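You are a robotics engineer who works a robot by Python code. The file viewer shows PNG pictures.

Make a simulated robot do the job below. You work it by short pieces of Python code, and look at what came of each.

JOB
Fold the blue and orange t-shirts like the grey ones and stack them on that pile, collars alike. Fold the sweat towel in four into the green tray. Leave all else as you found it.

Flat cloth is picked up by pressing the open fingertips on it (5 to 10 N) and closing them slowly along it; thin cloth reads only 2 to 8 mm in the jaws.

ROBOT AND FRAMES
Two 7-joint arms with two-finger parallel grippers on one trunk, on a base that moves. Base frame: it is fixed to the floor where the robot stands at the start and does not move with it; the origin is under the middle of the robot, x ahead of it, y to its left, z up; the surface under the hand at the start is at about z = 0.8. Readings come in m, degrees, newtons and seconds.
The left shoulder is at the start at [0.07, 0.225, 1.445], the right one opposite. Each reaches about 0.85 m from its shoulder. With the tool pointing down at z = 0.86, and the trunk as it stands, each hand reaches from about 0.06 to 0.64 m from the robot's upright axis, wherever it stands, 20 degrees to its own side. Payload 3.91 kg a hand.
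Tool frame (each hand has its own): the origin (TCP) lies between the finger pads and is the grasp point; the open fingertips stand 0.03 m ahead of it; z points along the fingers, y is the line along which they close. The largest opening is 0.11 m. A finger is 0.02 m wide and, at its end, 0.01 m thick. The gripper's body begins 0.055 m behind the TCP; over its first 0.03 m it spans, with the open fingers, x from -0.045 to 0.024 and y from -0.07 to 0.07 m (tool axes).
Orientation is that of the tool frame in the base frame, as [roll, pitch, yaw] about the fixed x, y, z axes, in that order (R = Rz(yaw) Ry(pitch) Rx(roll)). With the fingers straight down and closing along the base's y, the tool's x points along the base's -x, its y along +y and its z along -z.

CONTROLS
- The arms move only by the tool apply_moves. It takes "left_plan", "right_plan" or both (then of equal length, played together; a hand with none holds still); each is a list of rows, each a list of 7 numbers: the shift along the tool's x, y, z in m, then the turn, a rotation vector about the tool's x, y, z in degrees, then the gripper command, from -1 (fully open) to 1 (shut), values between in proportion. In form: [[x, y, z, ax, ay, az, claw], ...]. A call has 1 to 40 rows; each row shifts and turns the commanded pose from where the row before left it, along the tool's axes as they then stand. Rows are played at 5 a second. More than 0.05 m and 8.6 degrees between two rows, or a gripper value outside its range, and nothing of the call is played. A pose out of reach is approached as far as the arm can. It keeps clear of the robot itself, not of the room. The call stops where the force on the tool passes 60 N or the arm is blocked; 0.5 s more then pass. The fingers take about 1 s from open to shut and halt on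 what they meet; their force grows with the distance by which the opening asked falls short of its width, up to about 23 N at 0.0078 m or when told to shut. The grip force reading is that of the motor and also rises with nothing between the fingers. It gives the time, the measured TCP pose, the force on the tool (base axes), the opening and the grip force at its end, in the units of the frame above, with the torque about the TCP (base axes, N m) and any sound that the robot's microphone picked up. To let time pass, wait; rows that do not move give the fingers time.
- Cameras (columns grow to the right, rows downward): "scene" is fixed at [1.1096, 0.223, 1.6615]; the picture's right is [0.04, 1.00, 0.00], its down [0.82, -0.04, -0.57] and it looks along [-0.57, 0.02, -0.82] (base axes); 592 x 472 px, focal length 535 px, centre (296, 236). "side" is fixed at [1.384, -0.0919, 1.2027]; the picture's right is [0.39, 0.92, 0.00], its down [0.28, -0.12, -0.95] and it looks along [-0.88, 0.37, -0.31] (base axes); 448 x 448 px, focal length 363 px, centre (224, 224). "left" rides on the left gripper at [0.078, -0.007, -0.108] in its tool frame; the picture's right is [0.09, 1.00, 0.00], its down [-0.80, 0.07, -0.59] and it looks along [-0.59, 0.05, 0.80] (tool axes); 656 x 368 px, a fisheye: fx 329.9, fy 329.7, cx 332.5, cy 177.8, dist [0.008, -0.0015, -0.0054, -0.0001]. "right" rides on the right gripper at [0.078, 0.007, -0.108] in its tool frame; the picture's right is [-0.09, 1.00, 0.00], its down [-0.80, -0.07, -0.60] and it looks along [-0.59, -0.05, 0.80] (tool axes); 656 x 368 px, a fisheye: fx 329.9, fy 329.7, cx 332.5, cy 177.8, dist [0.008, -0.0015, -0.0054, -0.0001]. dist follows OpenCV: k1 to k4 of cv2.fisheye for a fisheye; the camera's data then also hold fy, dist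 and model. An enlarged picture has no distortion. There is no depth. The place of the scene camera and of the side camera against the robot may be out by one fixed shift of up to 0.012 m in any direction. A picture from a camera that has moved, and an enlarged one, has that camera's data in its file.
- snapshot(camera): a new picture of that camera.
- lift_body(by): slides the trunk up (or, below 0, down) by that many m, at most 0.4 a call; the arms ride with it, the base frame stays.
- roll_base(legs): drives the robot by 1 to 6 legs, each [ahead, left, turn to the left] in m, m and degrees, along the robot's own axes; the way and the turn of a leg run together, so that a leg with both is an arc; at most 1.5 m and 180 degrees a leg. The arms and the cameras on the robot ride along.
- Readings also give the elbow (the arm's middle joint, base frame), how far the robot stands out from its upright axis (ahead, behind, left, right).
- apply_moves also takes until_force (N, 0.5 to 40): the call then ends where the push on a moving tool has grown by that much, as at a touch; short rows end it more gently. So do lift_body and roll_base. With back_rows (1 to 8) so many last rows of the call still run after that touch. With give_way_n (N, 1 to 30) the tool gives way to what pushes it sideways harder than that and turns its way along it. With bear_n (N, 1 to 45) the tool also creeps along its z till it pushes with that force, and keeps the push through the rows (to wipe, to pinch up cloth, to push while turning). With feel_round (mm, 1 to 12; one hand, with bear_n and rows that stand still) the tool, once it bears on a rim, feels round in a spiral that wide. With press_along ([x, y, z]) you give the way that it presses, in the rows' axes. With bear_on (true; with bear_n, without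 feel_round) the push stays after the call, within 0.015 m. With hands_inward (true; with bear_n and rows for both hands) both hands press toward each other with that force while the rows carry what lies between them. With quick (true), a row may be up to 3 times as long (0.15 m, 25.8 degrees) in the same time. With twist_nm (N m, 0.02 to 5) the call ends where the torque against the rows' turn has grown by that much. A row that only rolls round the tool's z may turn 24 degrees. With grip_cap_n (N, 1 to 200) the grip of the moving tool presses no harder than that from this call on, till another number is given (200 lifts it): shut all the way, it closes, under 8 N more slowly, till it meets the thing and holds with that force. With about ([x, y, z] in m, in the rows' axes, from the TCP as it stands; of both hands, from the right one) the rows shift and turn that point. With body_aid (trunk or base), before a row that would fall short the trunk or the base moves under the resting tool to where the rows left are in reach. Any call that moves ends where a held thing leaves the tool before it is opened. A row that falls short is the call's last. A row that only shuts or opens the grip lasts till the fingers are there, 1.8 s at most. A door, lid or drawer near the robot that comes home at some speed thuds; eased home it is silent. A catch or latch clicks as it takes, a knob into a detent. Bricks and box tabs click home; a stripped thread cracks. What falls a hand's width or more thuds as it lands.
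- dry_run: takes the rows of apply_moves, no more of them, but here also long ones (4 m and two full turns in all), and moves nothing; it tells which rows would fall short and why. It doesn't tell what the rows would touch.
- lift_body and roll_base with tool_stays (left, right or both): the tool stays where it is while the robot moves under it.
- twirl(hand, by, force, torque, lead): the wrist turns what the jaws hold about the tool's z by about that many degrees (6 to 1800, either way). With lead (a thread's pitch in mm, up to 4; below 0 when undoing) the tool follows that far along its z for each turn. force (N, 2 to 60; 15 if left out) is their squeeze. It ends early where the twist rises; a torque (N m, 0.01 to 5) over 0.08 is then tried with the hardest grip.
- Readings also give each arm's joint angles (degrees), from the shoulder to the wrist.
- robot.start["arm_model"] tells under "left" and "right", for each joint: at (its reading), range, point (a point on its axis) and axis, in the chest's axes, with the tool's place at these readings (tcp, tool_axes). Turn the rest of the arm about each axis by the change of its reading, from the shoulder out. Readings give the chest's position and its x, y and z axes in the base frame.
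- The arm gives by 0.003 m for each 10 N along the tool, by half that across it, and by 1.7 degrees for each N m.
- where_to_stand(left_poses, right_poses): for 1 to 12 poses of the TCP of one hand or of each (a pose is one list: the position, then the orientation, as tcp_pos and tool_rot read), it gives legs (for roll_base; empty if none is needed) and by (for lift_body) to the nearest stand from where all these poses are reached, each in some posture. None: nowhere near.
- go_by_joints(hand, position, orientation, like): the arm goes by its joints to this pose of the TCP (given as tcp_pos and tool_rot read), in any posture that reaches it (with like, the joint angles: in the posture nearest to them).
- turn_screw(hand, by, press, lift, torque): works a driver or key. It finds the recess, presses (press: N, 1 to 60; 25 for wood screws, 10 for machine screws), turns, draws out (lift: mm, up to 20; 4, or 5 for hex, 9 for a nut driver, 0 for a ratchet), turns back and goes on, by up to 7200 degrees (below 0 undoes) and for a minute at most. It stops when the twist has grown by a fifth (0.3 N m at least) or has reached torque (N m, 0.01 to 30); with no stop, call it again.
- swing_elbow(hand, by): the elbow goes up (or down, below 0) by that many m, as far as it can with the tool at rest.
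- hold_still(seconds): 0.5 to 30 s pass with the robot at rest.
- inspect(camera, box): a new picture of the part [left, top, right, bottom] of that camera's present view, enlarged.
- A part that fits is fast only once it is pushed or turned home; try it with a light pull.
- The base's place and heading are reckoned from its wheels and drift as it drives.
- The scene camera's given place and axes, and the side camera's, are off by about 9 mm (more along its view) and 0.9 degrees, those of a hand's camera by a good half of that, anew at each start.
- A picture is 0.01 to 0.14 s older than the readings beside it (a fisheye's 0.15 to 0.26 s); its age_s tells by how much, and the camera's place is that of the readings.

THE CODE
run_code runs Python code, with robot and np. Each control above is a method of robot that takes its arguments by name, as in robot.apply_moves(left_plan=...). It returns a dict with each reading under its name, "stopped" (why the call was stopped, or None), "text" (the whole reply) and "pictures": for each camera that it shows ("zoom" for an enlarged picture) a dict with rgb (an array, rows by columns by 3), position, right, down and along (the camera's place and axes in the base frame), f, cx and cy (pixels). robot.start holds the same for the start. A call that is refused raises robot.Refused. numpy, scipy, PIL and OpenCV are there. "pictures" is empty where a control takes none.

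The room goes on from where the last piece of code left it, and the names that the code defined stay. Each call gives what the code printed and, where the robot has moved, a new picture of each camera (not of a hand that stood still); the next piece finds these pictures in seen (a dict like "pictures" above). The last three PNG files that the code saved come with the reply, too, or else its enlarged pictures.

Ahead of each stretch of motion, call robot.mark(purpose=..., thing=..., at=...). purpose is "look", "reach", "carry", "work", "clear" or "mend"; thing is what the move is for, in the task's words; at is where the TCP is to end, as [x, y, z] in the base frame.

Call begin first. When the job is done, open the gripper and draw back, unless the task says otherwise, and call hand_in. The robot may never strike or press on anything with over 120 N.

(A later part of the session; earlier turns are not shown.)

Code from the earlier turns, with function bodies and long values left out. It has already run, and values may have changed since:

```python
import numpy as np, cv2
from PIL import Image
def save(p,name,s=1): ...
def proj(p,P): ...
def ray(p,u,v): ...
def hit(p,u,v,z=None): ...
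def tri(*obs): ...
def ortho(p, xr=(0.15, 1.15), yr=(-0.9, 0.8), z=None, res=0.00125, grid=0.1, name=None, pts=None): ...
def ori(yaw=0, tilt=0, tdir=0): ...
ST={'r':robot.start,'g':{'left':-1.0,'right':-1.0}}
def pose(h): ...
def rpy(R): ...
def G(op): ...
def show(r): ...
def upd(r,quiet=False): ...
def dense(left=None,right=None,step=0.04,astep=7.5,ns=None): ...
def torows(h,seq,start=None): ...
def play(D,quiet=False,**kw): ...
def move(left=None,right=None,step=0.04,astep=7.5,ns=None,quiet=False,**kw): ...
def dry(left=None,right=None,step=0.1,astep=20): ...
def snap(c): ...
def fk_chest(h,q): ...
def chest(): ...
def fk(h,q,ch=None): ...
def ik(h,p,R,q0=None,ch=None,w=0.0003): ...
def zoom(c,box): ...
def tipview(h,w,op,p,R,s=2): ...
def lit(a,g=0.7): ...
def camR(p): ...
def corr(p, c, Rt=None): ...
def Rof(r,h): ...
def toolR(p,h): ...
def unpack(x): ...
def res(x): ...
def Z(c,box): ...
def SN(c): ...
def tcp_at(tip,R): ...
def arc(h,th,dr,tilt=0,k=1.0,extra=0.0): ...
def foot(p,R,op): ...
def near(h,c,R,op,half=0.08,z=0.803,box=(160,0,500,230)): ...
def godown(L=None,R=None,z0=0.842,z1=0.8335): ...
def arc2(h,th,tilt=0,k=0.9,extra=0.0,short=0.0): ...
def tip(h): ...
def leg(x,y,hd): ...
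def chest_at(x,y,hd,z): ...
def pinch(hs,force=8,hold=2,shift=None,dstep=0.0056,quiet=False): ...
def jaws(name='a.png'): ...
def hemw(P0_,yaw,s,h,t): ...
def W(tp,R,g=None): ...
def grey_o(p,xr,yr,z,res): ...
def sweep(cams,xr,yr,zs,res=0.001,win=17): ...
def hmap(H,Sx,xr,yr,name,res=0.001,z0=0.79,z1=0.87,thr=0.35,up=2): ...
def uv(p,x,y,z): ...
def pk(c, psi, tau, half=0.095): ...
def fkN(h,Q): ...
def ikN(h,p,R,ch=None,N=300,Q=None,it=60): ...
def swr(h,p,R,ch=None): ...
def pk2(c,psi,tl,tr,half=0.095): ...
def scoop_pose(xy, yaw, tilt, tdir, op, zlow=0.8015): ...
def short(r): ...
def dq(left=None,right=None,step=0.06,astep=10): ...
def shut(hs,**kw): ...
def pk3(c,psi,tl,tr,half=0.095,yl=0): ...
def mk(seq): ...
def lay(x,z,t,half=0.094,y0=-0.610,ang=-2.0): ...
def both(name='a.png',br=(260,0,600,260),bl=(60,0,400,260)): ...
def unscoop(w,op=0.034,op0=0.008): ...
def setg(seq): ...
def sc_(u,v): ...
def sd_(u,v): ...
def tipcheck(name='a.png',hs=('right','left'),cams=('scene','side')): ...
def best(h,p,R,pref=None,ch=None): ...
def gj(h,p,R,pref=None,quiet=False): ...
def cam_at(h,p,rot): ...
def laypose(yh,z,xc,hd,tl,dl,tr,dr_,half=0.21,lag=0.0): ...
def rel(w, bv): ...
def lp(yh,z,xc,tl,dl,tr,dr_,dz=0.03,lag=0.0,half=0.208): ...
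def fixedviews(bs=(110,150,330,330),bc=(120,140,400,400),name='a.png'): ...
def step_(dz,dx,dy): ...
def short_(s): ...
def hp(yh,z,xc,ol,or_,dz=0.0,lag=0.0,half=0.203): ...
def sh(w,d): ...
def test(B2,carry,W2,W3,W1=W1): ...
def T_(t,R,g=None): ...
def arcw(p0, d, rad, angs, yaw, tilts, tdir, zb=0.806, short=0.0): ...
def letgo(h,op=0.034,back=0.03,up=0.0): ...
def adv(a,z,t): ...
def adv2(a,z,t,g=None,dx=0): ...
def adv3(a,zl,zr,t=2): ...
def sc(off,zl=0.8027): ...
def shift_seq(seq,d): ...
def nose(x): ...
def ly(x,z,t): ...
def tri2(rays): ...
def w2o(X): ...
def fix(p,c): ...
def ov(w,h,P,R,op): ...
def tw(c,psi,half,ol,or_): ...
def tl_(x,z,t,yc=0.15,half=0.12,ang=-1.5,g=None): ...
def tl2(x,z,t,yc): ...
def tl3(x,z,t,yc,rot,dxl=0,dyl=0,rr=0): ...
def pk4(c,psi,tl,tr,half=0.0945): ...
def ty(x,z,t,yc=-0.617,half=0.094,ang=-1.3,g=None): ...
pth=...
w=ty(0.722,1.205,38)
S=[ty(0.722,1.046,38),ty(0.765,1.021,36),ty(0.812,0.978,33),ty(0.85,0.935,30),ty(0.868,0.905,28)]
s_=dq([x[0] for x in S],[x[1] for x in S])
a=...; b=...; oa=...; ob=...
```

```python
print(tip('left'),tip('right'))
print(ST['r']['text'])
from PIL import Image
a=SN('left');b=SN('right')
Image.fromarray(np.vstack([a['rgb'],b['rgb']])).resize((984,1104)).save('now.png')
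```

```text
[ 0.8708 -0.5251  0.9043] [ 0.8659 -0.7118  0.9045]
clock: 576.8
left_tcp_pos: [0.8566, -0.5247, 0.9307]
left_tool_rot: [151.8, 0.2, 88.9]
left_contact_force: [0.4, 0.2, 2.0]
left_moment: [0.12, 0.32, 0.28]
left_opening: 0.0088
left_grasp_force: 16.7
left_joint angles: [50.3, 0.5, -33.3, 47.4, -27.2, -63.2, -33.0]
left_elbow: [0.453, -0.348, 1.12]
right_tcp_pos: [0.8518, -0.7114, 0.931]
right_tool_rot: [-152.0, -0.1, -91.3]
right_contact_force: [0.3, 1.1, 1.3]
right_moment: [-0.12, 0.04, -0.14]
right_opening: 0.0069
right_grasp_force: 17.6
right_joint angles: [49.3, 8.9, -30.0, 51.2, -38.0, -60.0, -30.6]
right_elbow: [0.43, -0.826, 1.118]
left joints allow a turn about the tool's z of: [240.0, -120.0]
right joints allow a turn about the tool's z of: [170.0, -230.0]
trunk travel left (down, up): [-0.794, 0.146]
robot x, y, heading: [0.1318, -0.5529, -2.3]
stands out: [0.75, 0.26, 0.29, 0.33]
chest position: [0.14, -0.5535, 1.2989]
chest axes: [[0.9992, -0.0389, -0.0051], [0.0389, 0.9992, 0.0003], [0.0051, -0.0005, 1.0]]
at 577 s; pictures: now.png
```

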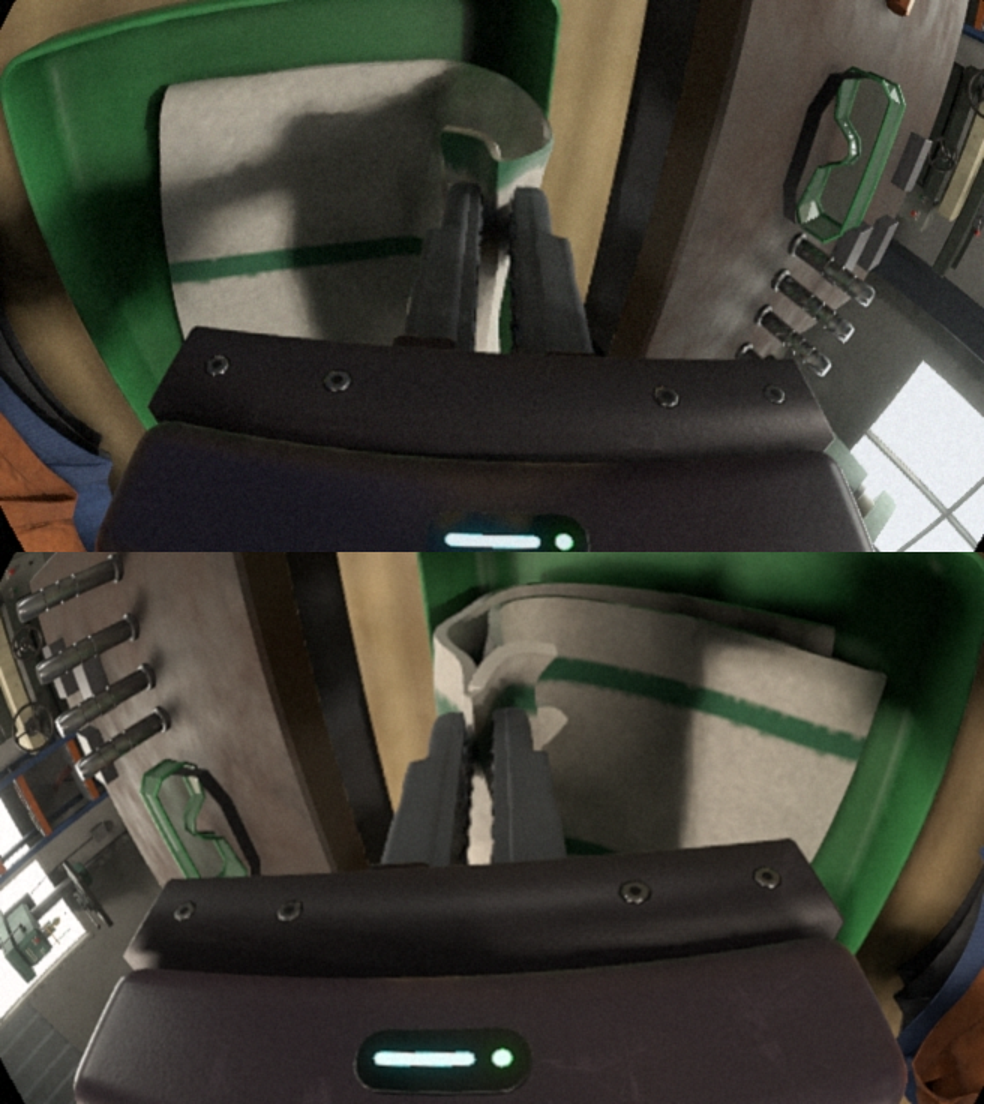

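```python
W=[ty(0.853,0.875,20,ang=-3),ty(0.826,0.846,12,ang=-4.5)]
L=[w[0] for w in W];Rr=[w[1] for w in W]
print(dq(L,Rr))
robot.mark(purpose="work",thing="sweat towel",at=[0.82,-0.617,0.875])
r=move(L,Rr,step=0.012,astep=3)
print(tip('left'),tip('right'))
a=SN('left');b=SN('right')
Image.fromarray(lit(np.vstack([a['rgb'],b['rgb']]))).resize((984,1104)).save('now.png')
```

```text
(2 rows) every row is in reach
t 579.3 stopped: None
  left [0.8294, -0.5239, 0.8744] [168.2, 0.0, 85.5] F [0.7, -0.1, 0.5] op 0.0086 gf 15.9 q [58.9, -7.3, -24.7, 20.8, -30.7, -63.1, -41.9] el [0.473, -0.387, 1.162]
  right [0.8134, -0.7109, 0.8744] [-167.9, 0.1, -94.7] F [0.1, 1.1, 0.9] op 0.0067 gf 17.2 q [52.2, 2.9, -22.9, 35.2, -43.4, -66.1, -30.4] el [0.442, -0.797, 1.13]
  base [0.1317, -0.5529, -2.3] chest [0.1406, -0.5535, 1.2989]
   left joints allow a turn about the tool's z of: [130.0, -130.0] | right joints allow a turn about the tool's z of: [220.0, -170.0]
[ 0.8355 -0.5244  0.845 ] [ 0.8197 -0.7114  0.8451]
at 579 s; pictures: scene, right, left, side, now.png
```

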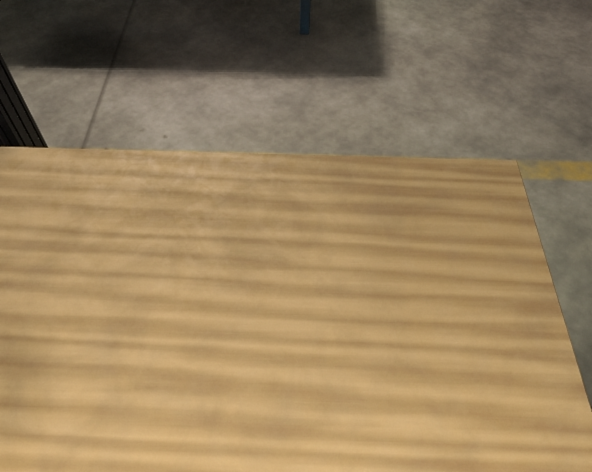

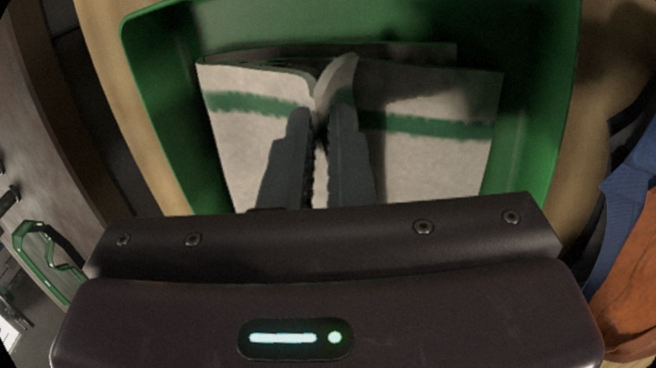

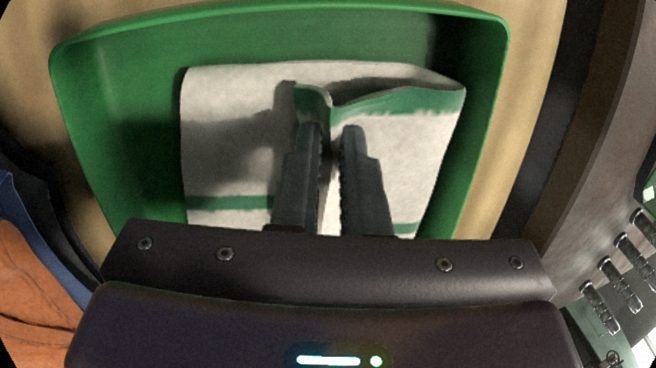

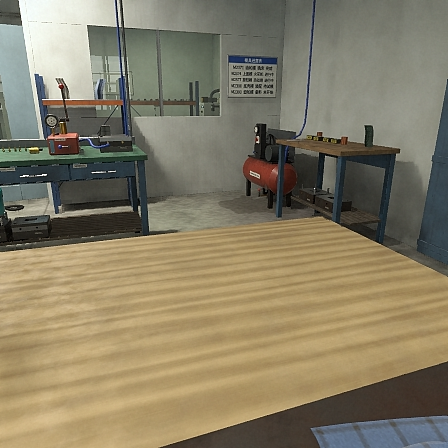

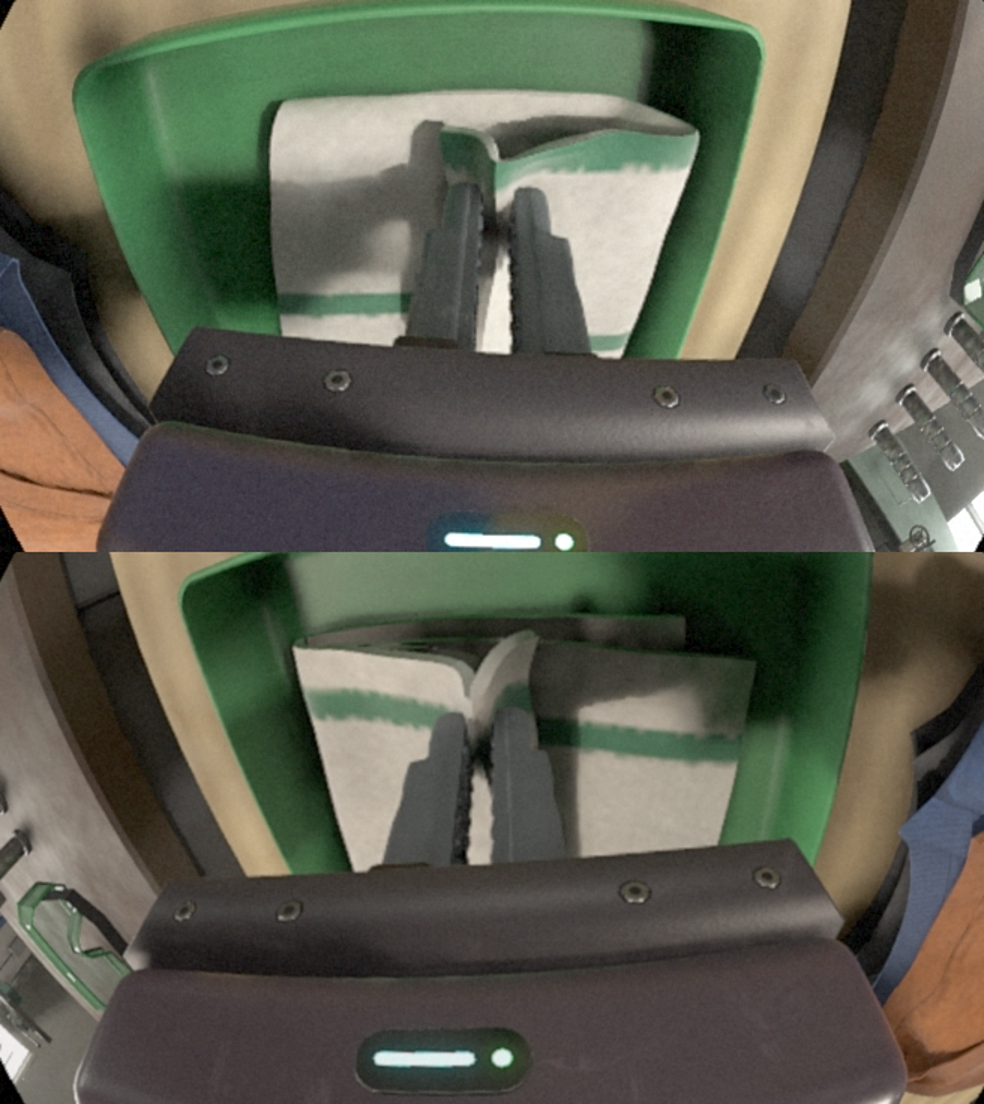

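```python
a=SN('left');b=SN('right')
for nm,p,pts in (('L',a,[(186,68,0.811),(181,110,0.811),(185,200,0.811),(464,88,0.83),(440,165,0.83),(418,235,0.83),(410,63,0.811),(295,82,0.83),(295,82,0.82)]),('R',b,[(503,73,0.811),(457,44,0.807),(481,190,0.811),(196,63,0.825),(232,205,0.825),(357,55,0.83)])):
    for u,v,z in pts: print(nm,(u,v,z),np.round(hit(p,u,v,z),4))
za=Z('left',(150,20,500,240)); zb=Z('right',(170,10,520,230))
Image.fromarray(lit(za['rgb'])).save('a.png');Image.fromarray(lit(zb['rgb'])).save('b.png')
```

```text
L (186, 68, 0.811) [ 0.7657 -0.489   0.811 ]
L (181, 110, 0.811) [ 0.7583 -0.5125  0.811 ]
L (185, 200, 0.811) [ 0.745  -0.5753  0.811 ]
L (464, 88, 0.83) [ 0.9163 -0.5049  0.83  ]
L (440, 165, 0.83) [ 0.9104 -0.5577  0.83  ]
L (418, 235, 0.83) [ 0.9063 -0.6214  0.83  ]
L (410, 63, 0.811) [ 0.8891 -0.4962  0.811 ]
L (295, 82, 0.83) [ 0.8211 -0.4973  0.83  ]
L (295, 82, 0.82) [ 0.8221 -0.5009  0.82  ]
R (503, 73, 0.811) [ 0.7262 -0.7207  0.811 ]
R (457, 44, 0.807) [ 0.7507 -0.7356  0.807 ]
R (481, 190, 0.811) [ 0.7329 -0.6417  0.811 ]
R (196, 63, 0.825) [ 0.8928 -0.7466  0.825 ]
R (232, 205, 0.825) [ 0.9079 -0.6388  0.825 ]
R (357, 55, 0.83) [ 0.8001 -0.7387  0.83  ]
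at 579 s; pictures: a.png, b.png
```

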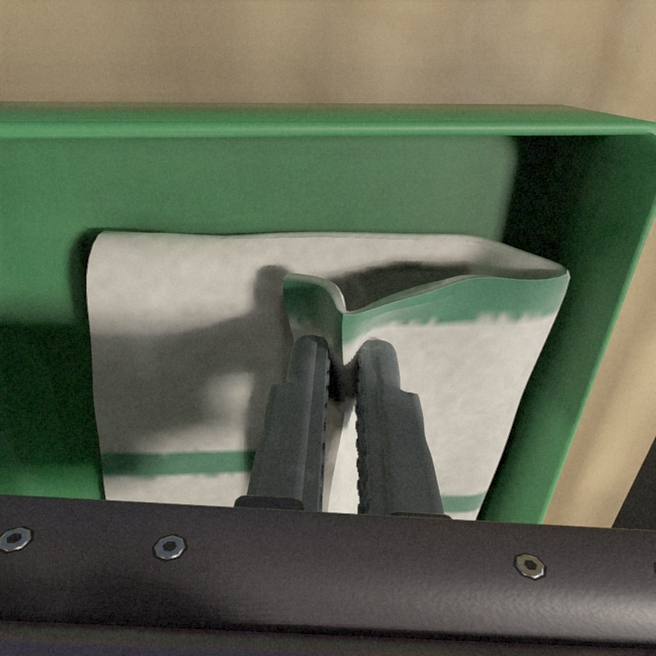

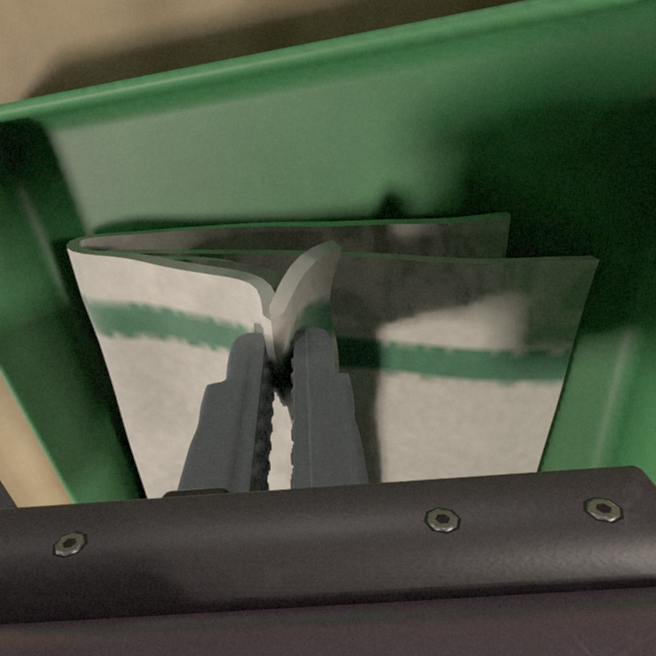

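```python
W=[ty(0.819,0.833,8,ang=-5),ty(0.816,0.823,4,ang=-5)]
L=[w[0] for w in W];Rr=[w[1] for w in W]
print(dq(L,Rr))
robot.mark(purpose="work",thing="sweat towel",at=[0.814,-0.617,0.853])
r=move(L,Rr,step=0.008,astep=2.5)
print(tip('left'),tip('right'))
za=Z('left',(150,20,500,240)); zb=Z('right',(170,10,520,230))
Image.fromarray(lit(np.hstack([za['rgb'],zb['rgb']]))).save('a.png')
```

```text
(2 rows) left hand would fall short: row 2 (row 2: the arm is stretched; short by 0.008 m and 3.0 degrees; the last pose is in reach with the trunk moved by -0.05 m; with body_aid the robot looks for a place from which the rows are in reach)
t 580.6 stopped: None
  left [0.8227, -0.5251, 0.8613] [173.2, 0.1, 84.9] F [0.7, -1.1, 5.4] op 0.0084 gf 16.1 q [63.0, -14.3, -8.5, 8.0, 0.9, -64.9, -77.1] el [0.476, -0.4179, 1.184]
  right [0.8082, -0.711, 0.8546] [-176.0, 0.2, -95.0] F [0.8, 0.8, 7.5] op 0.0067 gf 17.8 q [62.5, -3.1, -17.8, 11.0, -32.9, -64.5, -44.8] el [0.469, -0.769, 1.177]
  base [0.1318, -0.553, -2.3] chest [0.1394, -0.5536, 1.2985]
   left hand out of reach, approached as far as the arm can: row 4 (row 4: the arm is stretched; short by 0.005 m and 2.0 degrees) | left joints allow a turn about the tool's z of: [100.0, -250.0] | right joints allow a turn about the tool's z of: [280.0, -120.0]
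[ 0.8262 -0.5255  0.8315] [ 0.8103 -0.7111  0.8247]
at 581 s; pictures: scene, right, left, side, a.png
```

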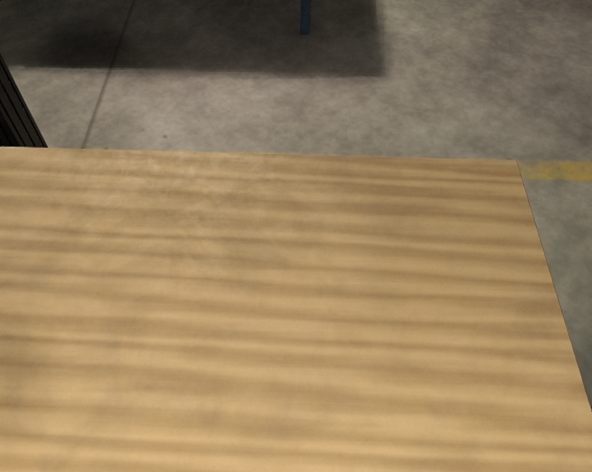

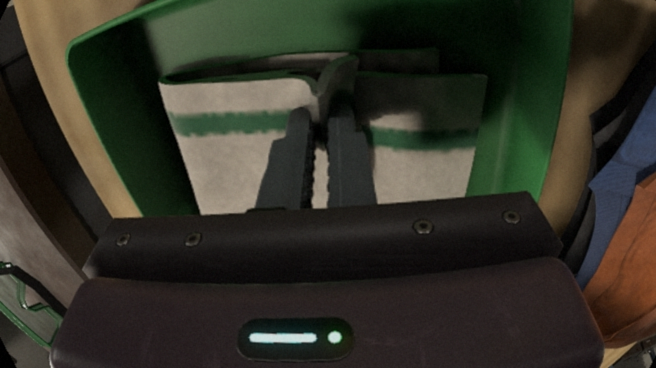

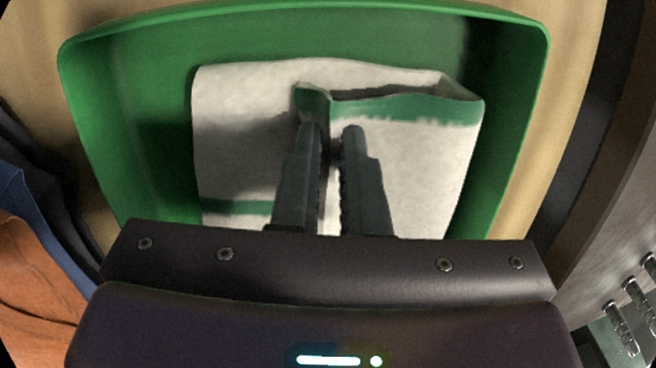

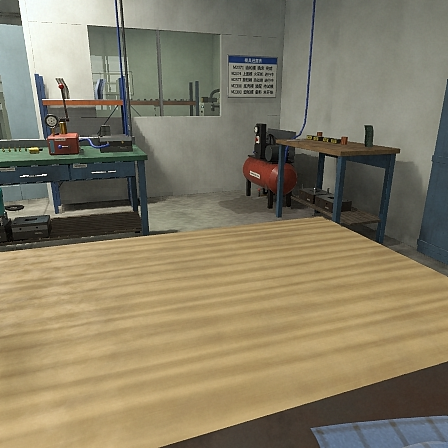

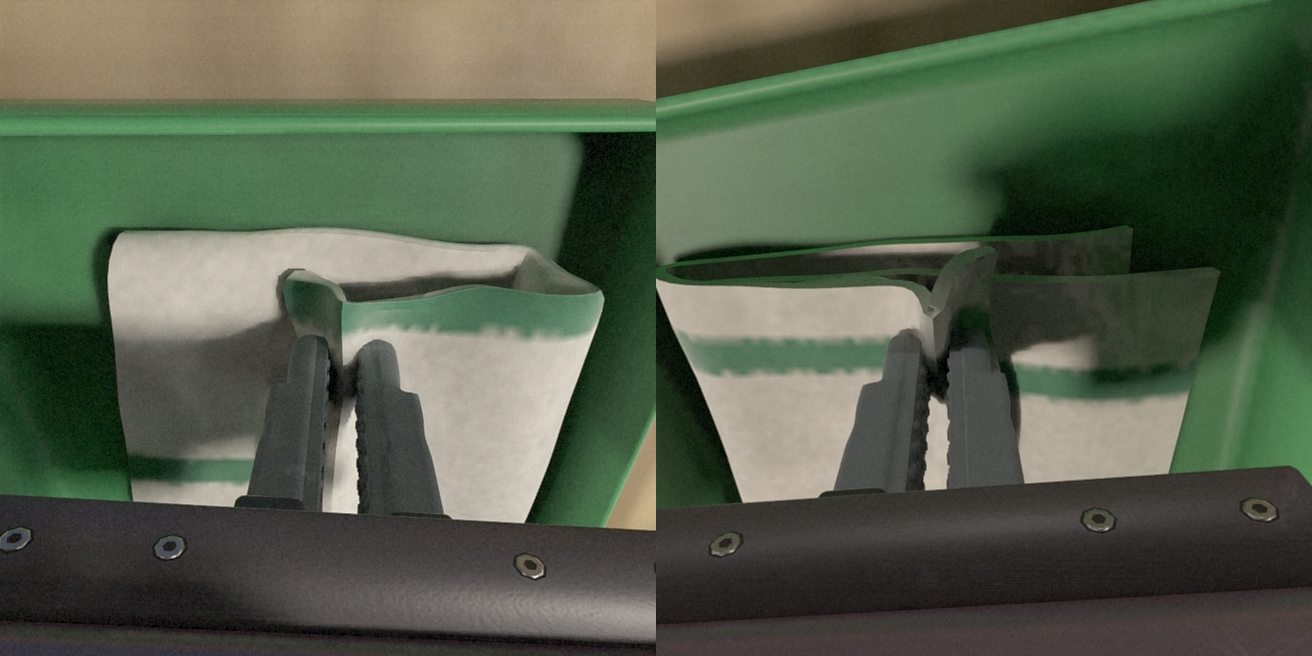

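```python
def uw(h,x,y,z,t,op,ang=-5):
    return T_(np.array([x,y,z]),ori((-90 if h=='left' else 90)+ang,t,ang),G(op))
L=[];Rr=[]
for k,op in enumerate([0.014,0.020,0.026,0.032,0.038,0.044]):
    s=(op-0.008)/2
    L.append(uw('left',0.8262-s,-0.5255+s*0.087,0.8315-0.0003*k,6,op))
    Rr.append(uw('right',0.8103-s,-0.7111+s*0.087,0.8255+0.0002*k,4,op))
print(dq(L,Rr))
r=move(L,Rr,step=0.008,astep=2.5)
print(tip('left'),tip('right'))
za=Z('left',(150,20,500,240)); zb=Z('right',(150,10,500,230))
Image.fromarray(lit(np.hstack([za['rgb'],zb['rgb']]))).save('a.png')
```

```text
(6 rows) every row is in reach
t 582.9 stopped: None
  left [0.8006, -0.5212, 0.8598] [174.1, -0.1, 85.0] F [-0.3, 0.5, 1.5] op 0.0437 gf 0.2 q [48.0, -12.0, -12.2, 33.4, 2.0, -76.5, -77.6] el [0.44, -0.406, 1.119]
  right [0.7866, -0.7087, 0.8548] [-176.1, -0.1, -94.8] F [2.2, -0.9, 3.2] op 0.0441 gf 0.4 q [53.0, 0.4, -17.7, 28.7, -44.4, -71.0, -33.2] el [0.446, -0.786, 1.135]
  base [0.1318, -0.5529, -2.3] chest [0.1403, -0.5537, 1.3]
   left joints allow a turn about the tool's z of: [130.0, -50.0] | right joints allow a turn about the tool's z of: [300.0, -150.0]
[ 0.8037 -0.5214  0.83  ] [ 0.7886 -0.7089  0.8249]
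at 583 s; pictures: scene, right, left, side, a.png
```

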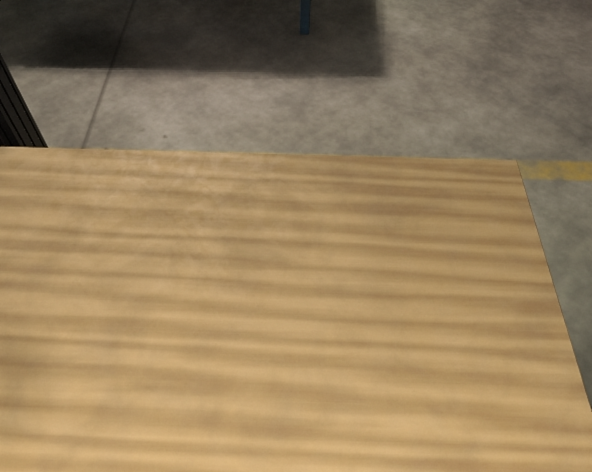

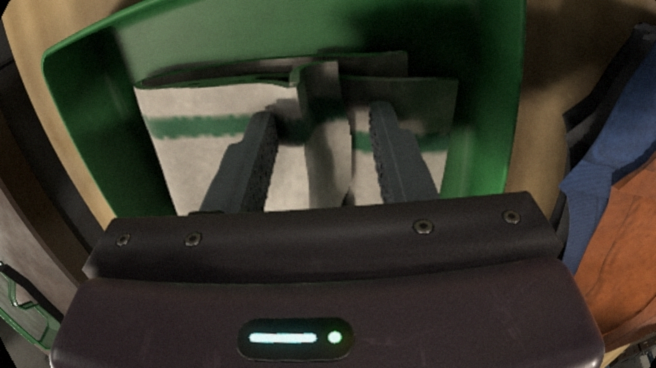

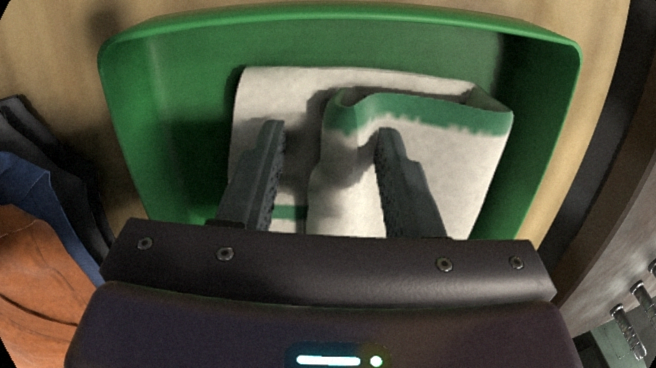

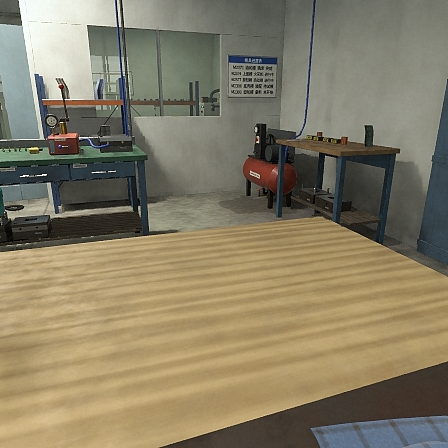

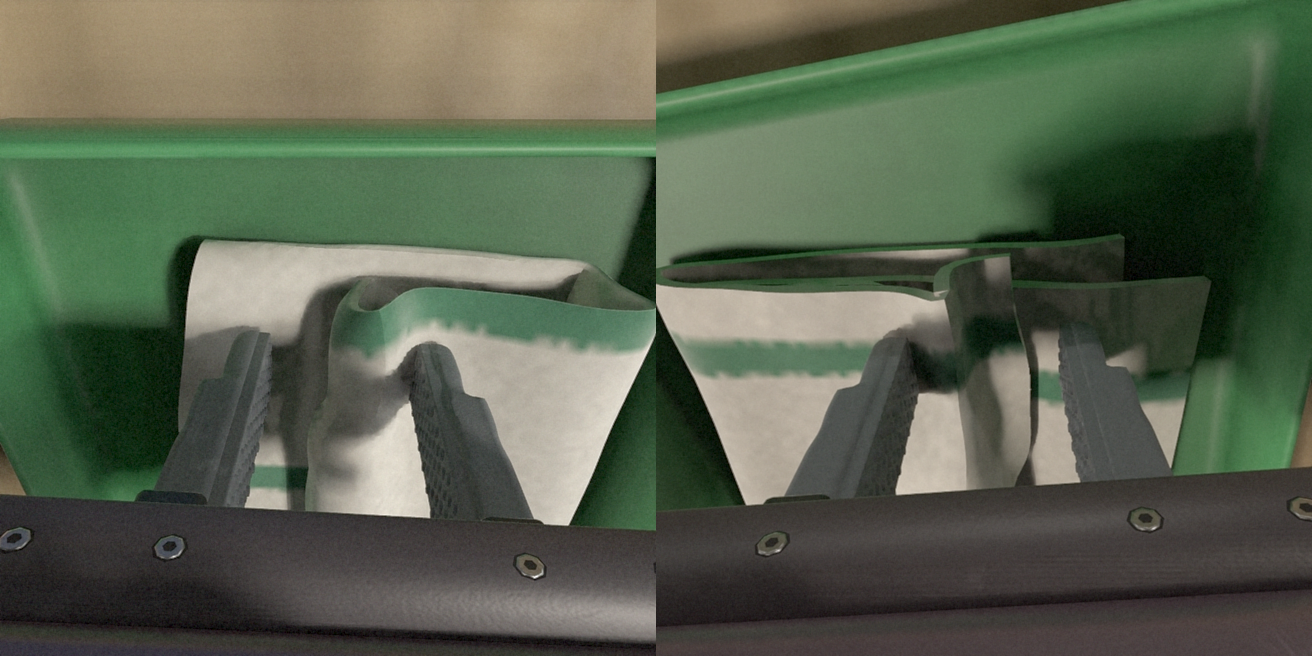

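```python
za=Z('left',(270,55,420,205)); zb=Z('right',(245,35,395,185))
def gam(im,g=0.6): return (255*(im/255.)**g).astype(np.uint8)
Image.fromarray(gam(lit(za['rgb']),0.8)).save('a.png');Image.fromarray(gam(lit(zb['rgb']),0.7)).save('b.png')
A0=SN('left');B0=SN('right')
```

```text
at 583 s; pictures: a.png, b.png
```

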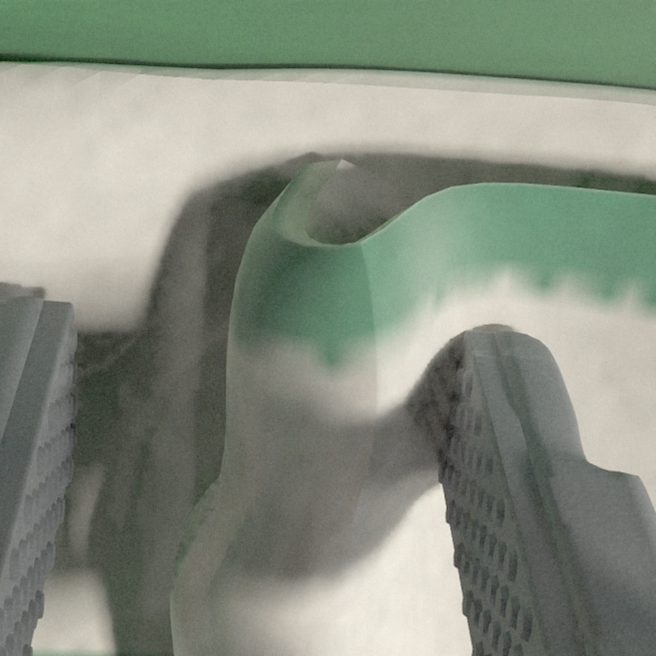

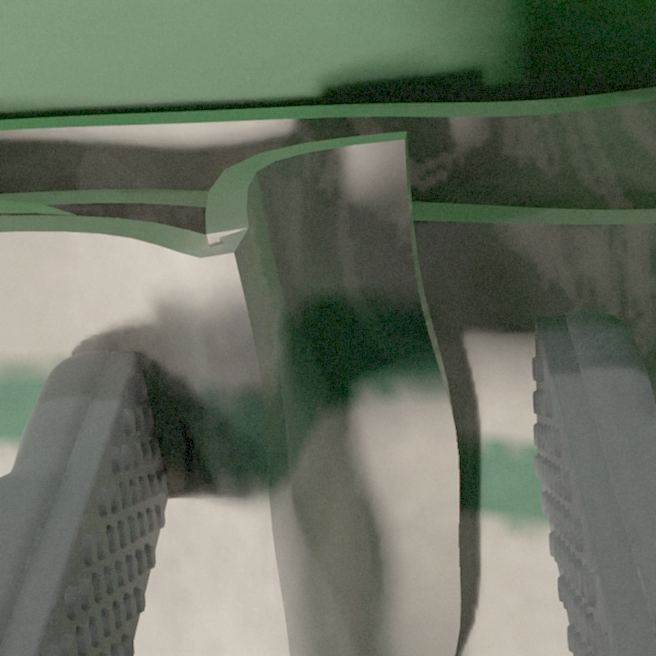

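```python
for nm,p,pts in (('L',za,[(340,243,0.838),(310,163,0.813),(345,160,0.813),(230,380,0.833),(175,580,0.825),(175,580,0.815),(370,400,0.838),(340,620,0.838),(500,185,0.822)]),('R',zb,[(235,240,0.832),(405,135,0.816),(430,340,0.816),(460,450,0.816),(460,640,0.816),(268,450,0.832),(290,650,0.832),(100,232,0.82)])):
    for u,v,z in pts: print(nm,(u,v,z),np.round(hit(p,u,v,z),4))
for t in (0,2,4):
  for x in (0.79,0.80,0.81):
    print(t,x,dq([uw('left',x,-0.525,0.818,t,0.02)],[uw('right',x-0.015,-0.709,0.818,t,0.02)])[:150])
```

```text
L (340, 243, 0.838) [ 0.8112 -0.499   0.838 ]
L (310, 163, 0.813) [ 0.8112 -0.4997  0.813 ]
L (345, 160, 0.813) [ 0.8155 -0.4995  0.813 ]
L (230, 380, 0.833) [ 0.7996 -0.5174  0.833 ]
L (175, 580, 0.825) [ 0.7921 -0.552   0.825 ]
L (175, 580, 0.815) [ 0.7922 -0.5597  0.815 ]
L (370, 400, 0.838) [ 0.8151 -0.5181  0.838 ]
L (340, 620, 0.838) [ 0.8125 -0.5501  0.838 ]
L (500, 185, 0.822) [ 0.8322 -0.4999  0.822 ]
R (235, 240, 0.832) [ 0.7936 -0.7327  0.832 ]
R (405, 135, 0.816) [ 0.7761 -0.7359  0.816 ]
R (430, 340, 0.816) [ 0.777  -0.7116  0.816 ]
R (460, 450, 0.816) [ 0.7755 -0.6961  0.816 ]
R (460, 640, 0.816) [ 0.7797 -0.6658  0.816 ]
R (268, 450, 0.832) [ 0.7958 -0.708   0.832 ]
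R (290, 650, 0.832) [ 0.7995 -0.679   0.832 ]
R (100, 232, 0.82) [ 0.8117 -0.7317  0.82  ]
0 0.79 (1 rows) every row is in reach
0 0.8 (1 rows) left hand would fall short: row 1 (row 1: the arm is stretched; short by 0.004 m and 2.0 degrees; the last pose is in reach with the trunk mo
0 0.81 (1 rows) left hand would fall short: row 1 (row 1: the arm is stretched; short by 0.009 m and 3.0 degrees; the last pose is in reach with the trunk mo
2 0.79 (1 rows) every row is in reach
2 0.8 (1 rows) every row is in reach
2 0.81 (1 rows) left hand would fall short: row 1 (row 1: the arm is stretched; short by 0.006 m and 1.0 degrees; the last pose is in reach with the trunk mo
4 0.79 (1 rows) every row is in reach
4 0.8 (1 rows) every row is in reach
4 0.81 (1 rows) every row is in reach
at 583 s; pictures: scene, side
```

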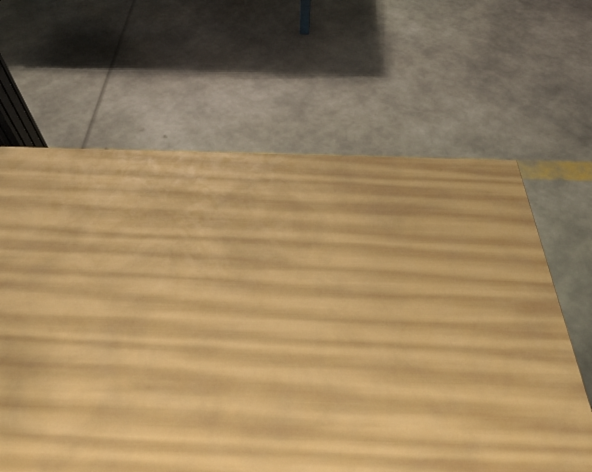

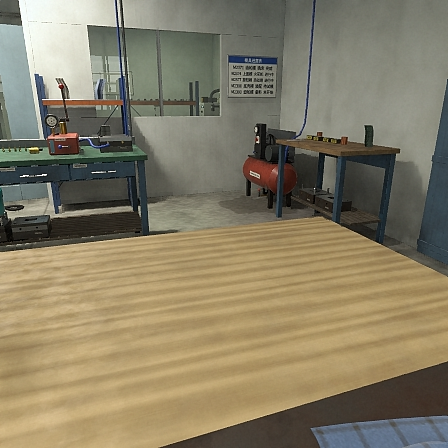

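```python
robot.mark(purpose="mend",thing="sweat towel",at=[0.785,-0.617,0.868])
L=[];Rr=[]
ops=[0.036,0.028,0.020,0.012,0.0,0.0,0.0]
for k,op in enumerate(ops):
    f=min(1,(k+1)/3)
    L.append(uw('left',0.8045+0.008*f,-0.5214-0.001*f,0.829,5,op))
    Rr.append(uw('right',0.7890+0.008*f,-0.7089-0.001*f,0.8245,4,op))
L+= [uw('left',0.806,-0.5215,0.840,4,0.0),uw('left',0.793,-0.5205,0.841,3,0.0)]
Rr+=[uw('right',0.790,-0.709,0.838,3,0.0),uw('right',0.776,-0.708,0.839,2,0.0)]
print(dq(L,Rr))
r=move(L,Rr,step=0.007,astep=2.5)
print(tip('left'),tip('right'))
za=Z('left',(160,20,500,240)); zb=Z('right',(150,10,490,230))
Image.fromarray(gam(lit(np.hstack([za['rgb'],zb['rgb']])),0.85)).save('a.png')
```

```text
(9 rows) every row is in reach
t 586.6 stopped: None
  left [0.7914, -0.5202, 0.8709] [177.1, 0.3, 85.1] F [0.1, -0.1, 1.1] op 0.009 gf 22.9 q [47.2, -11.9, -11.3, 36.7, 1.1, -81.8, -77.3] el [0.437, -0.405, 1.116]
  right [0.7745, -0.7085, 0.8691] [-177.8, -0.2, -95.1] F [1.0, 2.3, 0.4] op 0.0078 gf 13.5 q [51.3, 0.6, -13.9, 33.5, -51.3, -76.6, -27.8] el [0.441, -0.788, 1.128]
  base [0.1317, -0.5529, -2.3] chest [0.1402, -0.5537, 1.3]
   left joints allow a turn about the tool's z of: [140.0, -50.0] | right joints allow a turn about the tool's z of: [310.0, -160.0]
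[ 0.7929 -0.5205  0.8409] [ 0.7756 -0.7087  0.8391]
at 587 s; pictures: scene, right, left, side, a.png
```

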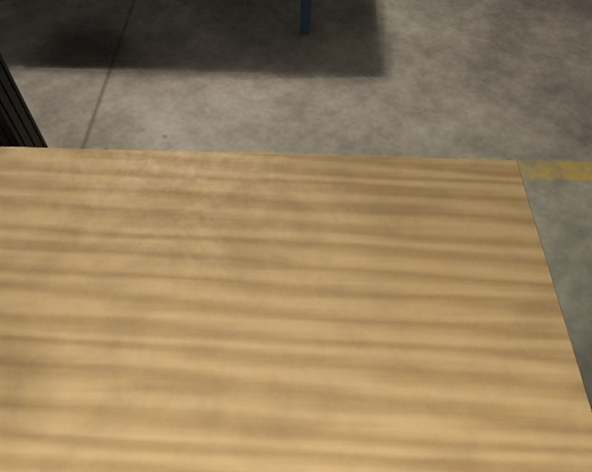

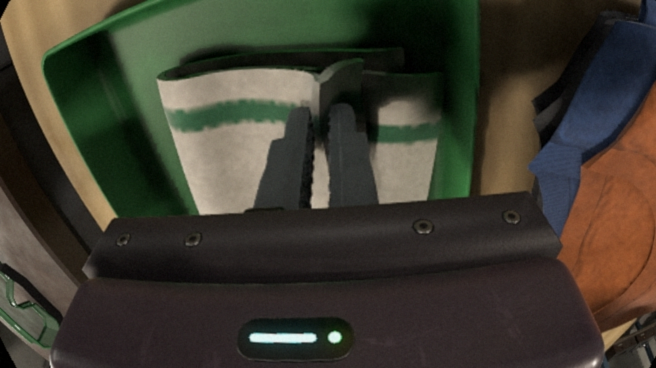

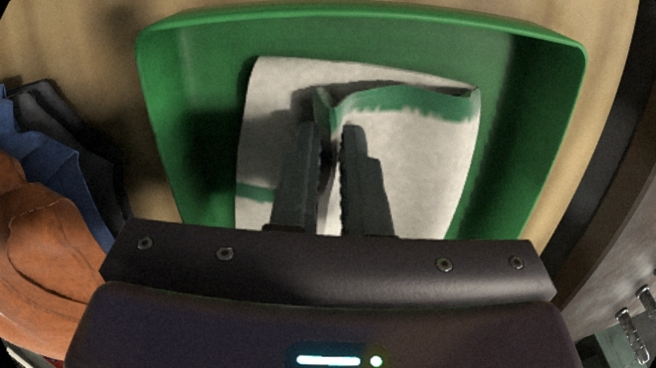

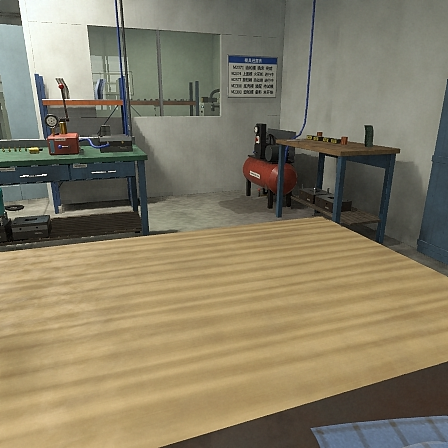

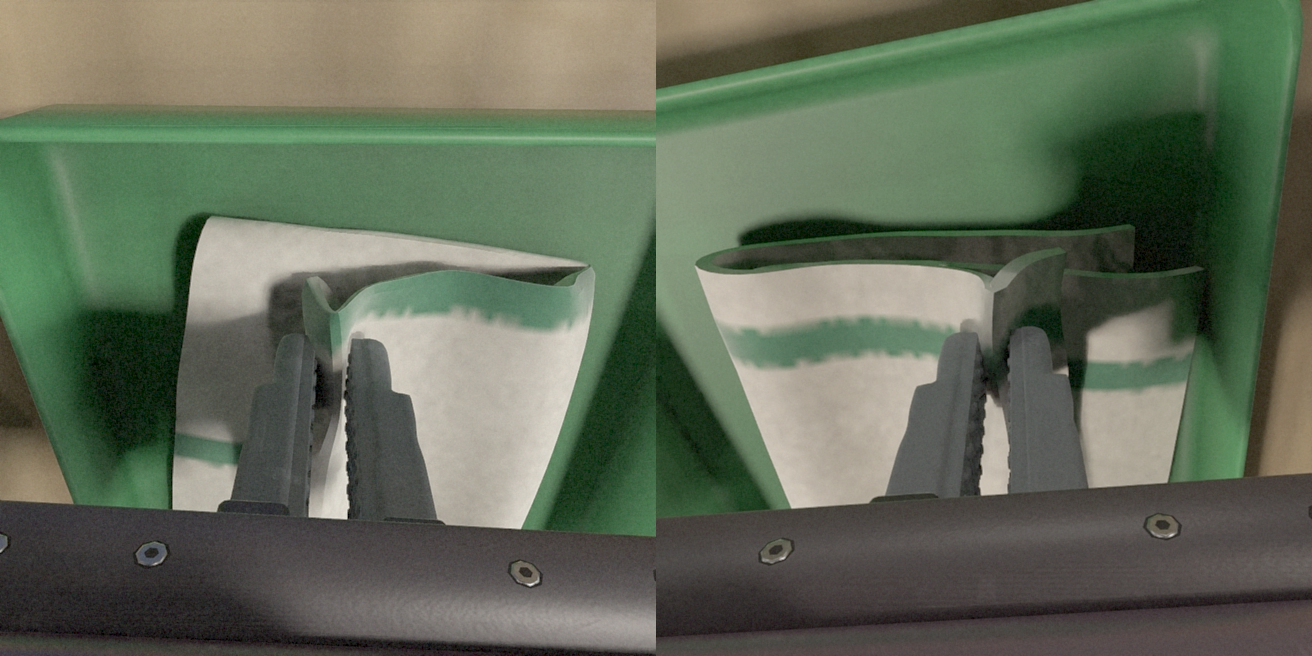

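```python
a=SN('left');b=SN('right')
for nm,p,pts in (('L',a,[(258,57,0.811),(241,120,0.811),(237,200,0.811),(479,89,0.825),(470,170,0.825),(448,235,0.825),(320,87,0.82),(320,87,0.83),(332,107,0.845),(332,107,0.855)]),('R',b,[(442,72,0.811),(404,47,0.807),(434,190,0.811),(158,79,0.825),(197,212,0.825),(363,58,0.825),(318,78,0.845)])):
    for u,v,z in pts: print(nm,(u,v,z),np.round(hit(p,u,v,z),4))
za=Z('left',(260,50,400,190)); zb=Z('right',(260,30,460,190))
Image.fromarray(gam(lit(za['rgb']),0.8)).save('a.png');Image.fromarray(gam(lit(zb['rgb']),0.6)).save('b.png')
```

```text
L (258, 57, 0.811) [ 0.7569 -0.4843  0.811 ]
L (241, 120, 0.811) [ 0.7432 -0.5207  0.811 ]
L (237, 200, 0.811) [ 0.7307 -0.58    0.811 ]
L (479, 89, 0.825) [ 0.8743 -0.4973  0.825 ]
L (470, 170, 0.825) [ 0.881  -0.5512  0.825 ]
L (448, 235, 0.825) [ 0.8792 -0.6092  0.825 ]
L (320, 87, 0.82) [ 0.7888 -0.4995  0.82  ]
L (320, 87, 0.83) [ 0.7887 -0.4957  0.83  ]
L (332, 107, 0.845) [ 0.7937 -0.4998  0.845 ]
L (332, 107, 0.855) [ 0.7932 -0.4953  0.855 ]
R (442, 72, 0.811) [ 0.7093 -0.7165  0.811 ]
R (404, 47, 0.807) [ 0.7284 -0.7315  0.807 ]
R (434, 190, 0.811) [ 0.7148 -0.635   0.811 ]
R (158, 79, 0.825) [ 0.8597 -0.7457  0.825 ]
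R (197, 212, 0.825) [ 0.876  -0.6503  0.825 ]
R (363, 58, 0.825) [ 0.7509 -0.7334  0.825 ]
R (318, 78, 0.845) [ 0.7711 -0.7335  0.845 ]
at 587 s; pictures: a.png, b.png
```

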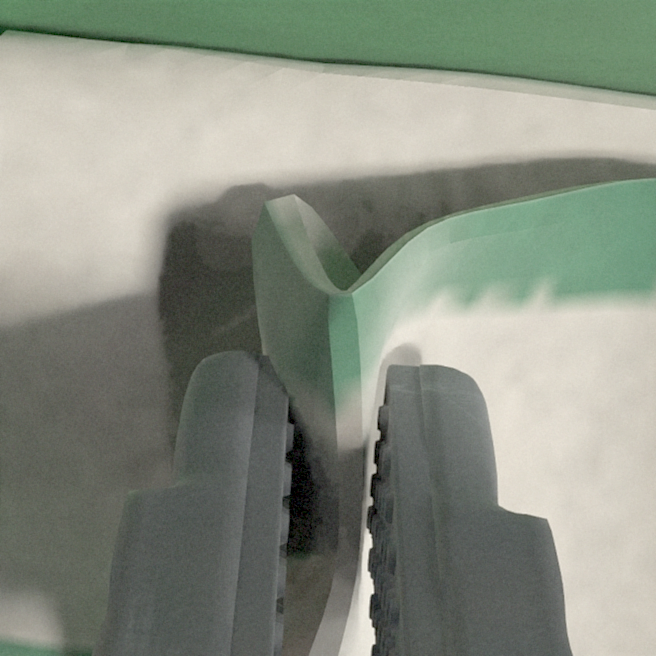

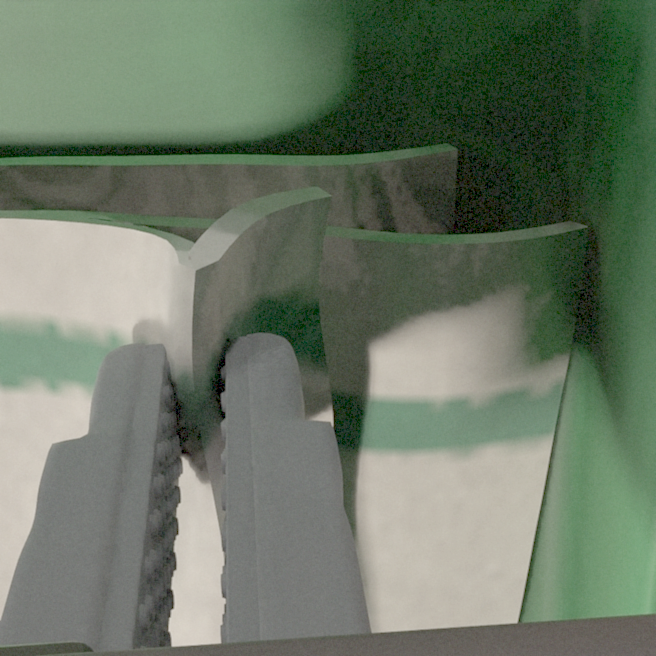

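```python
def spread(hs,force=7,op1=0.044,hold=2,dstep=0.005,shift=None,**kw):
    pl={}; 
    for h in hs:
        op0=ST['r'][h+'_opening'] if h+'_opening' in ST['r'] else 0.008
        n=int(round((op1-0.008)/dstep)); g0=ST['g'][h]; R=pose(h)[1]
        rows=[[0,0,0,0,0,0,g0] for _ in range(hold)]+[[0,0,0,0,0,0,G(0.008+(op1-0.008)*(k+1)/n)] for k in range(n)]+[[0,0,0,0,0,0,G(op1)] for _ in range(2)]
        if shift is not None and h in shift:
            d=R.T@np.asarray(shift[h],float)/n
            for k in range(n): rows[hold+k+1][:2]=[float(d[0]),float(d[1])]
        rows[hold][0]=1e-4
        pl[h+'_plan']=rows
    r=robot.apply_moves(**pl,bear_n=force,**kw)
    for h in hs: ST['g'][h]=G(op1)
    return upd(r,False)
robot.mark(purpose="mend",thing="sweat towel",at=[0.797,-0.709,0.85])
Rr=[uw('right',0.790,-0.709,0.833,2,0.0),uw('right',0.797,-0.7095,0.822,1,0.0)]
print(dq(None,Rr))
r=move(None,Rr,step=0.006,astep=2.5)
zb=Z('right',(150,10,490,230))
Image.fromarray(gam(lit(zb['rgb']),0.7)).save('a.png')
print(tip('right'))
```

```text
(2 rows) every row is in reach
t 588.4 stopped: None
  left [0.7908, -0.5203, 0.8712] [177.0, 0.3, 85.1] F [-0.1, 0.7, 0.6] op 0.009 gf 22.9 q [47.2, -12.0, -11.3, 36.8, 1.1, -81.9, -77.3] el [0.437, -0.406, 1.115]
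  right [0.7986, -0.7083, 0.8532] [-179.0, 0.4, -95.0] F [-1.7, 2.1, 5.2] op 0.0078 gf 13.1 q [61.5, -3.5, -14.1, 11.8, -31.0, -68.6, -47.9] el [0.467, -0.768, 1.174]
  base [0.1317, -0.5529, -2.3] chest [0.1395, -0.5535, 1.2994]
   right joints allow a turn about the tool's z of: [270.0, -120.0]
[ 0.7991 -0.7081  0.8232]
at 588 s; pictures: scene, right, side, a.png
```

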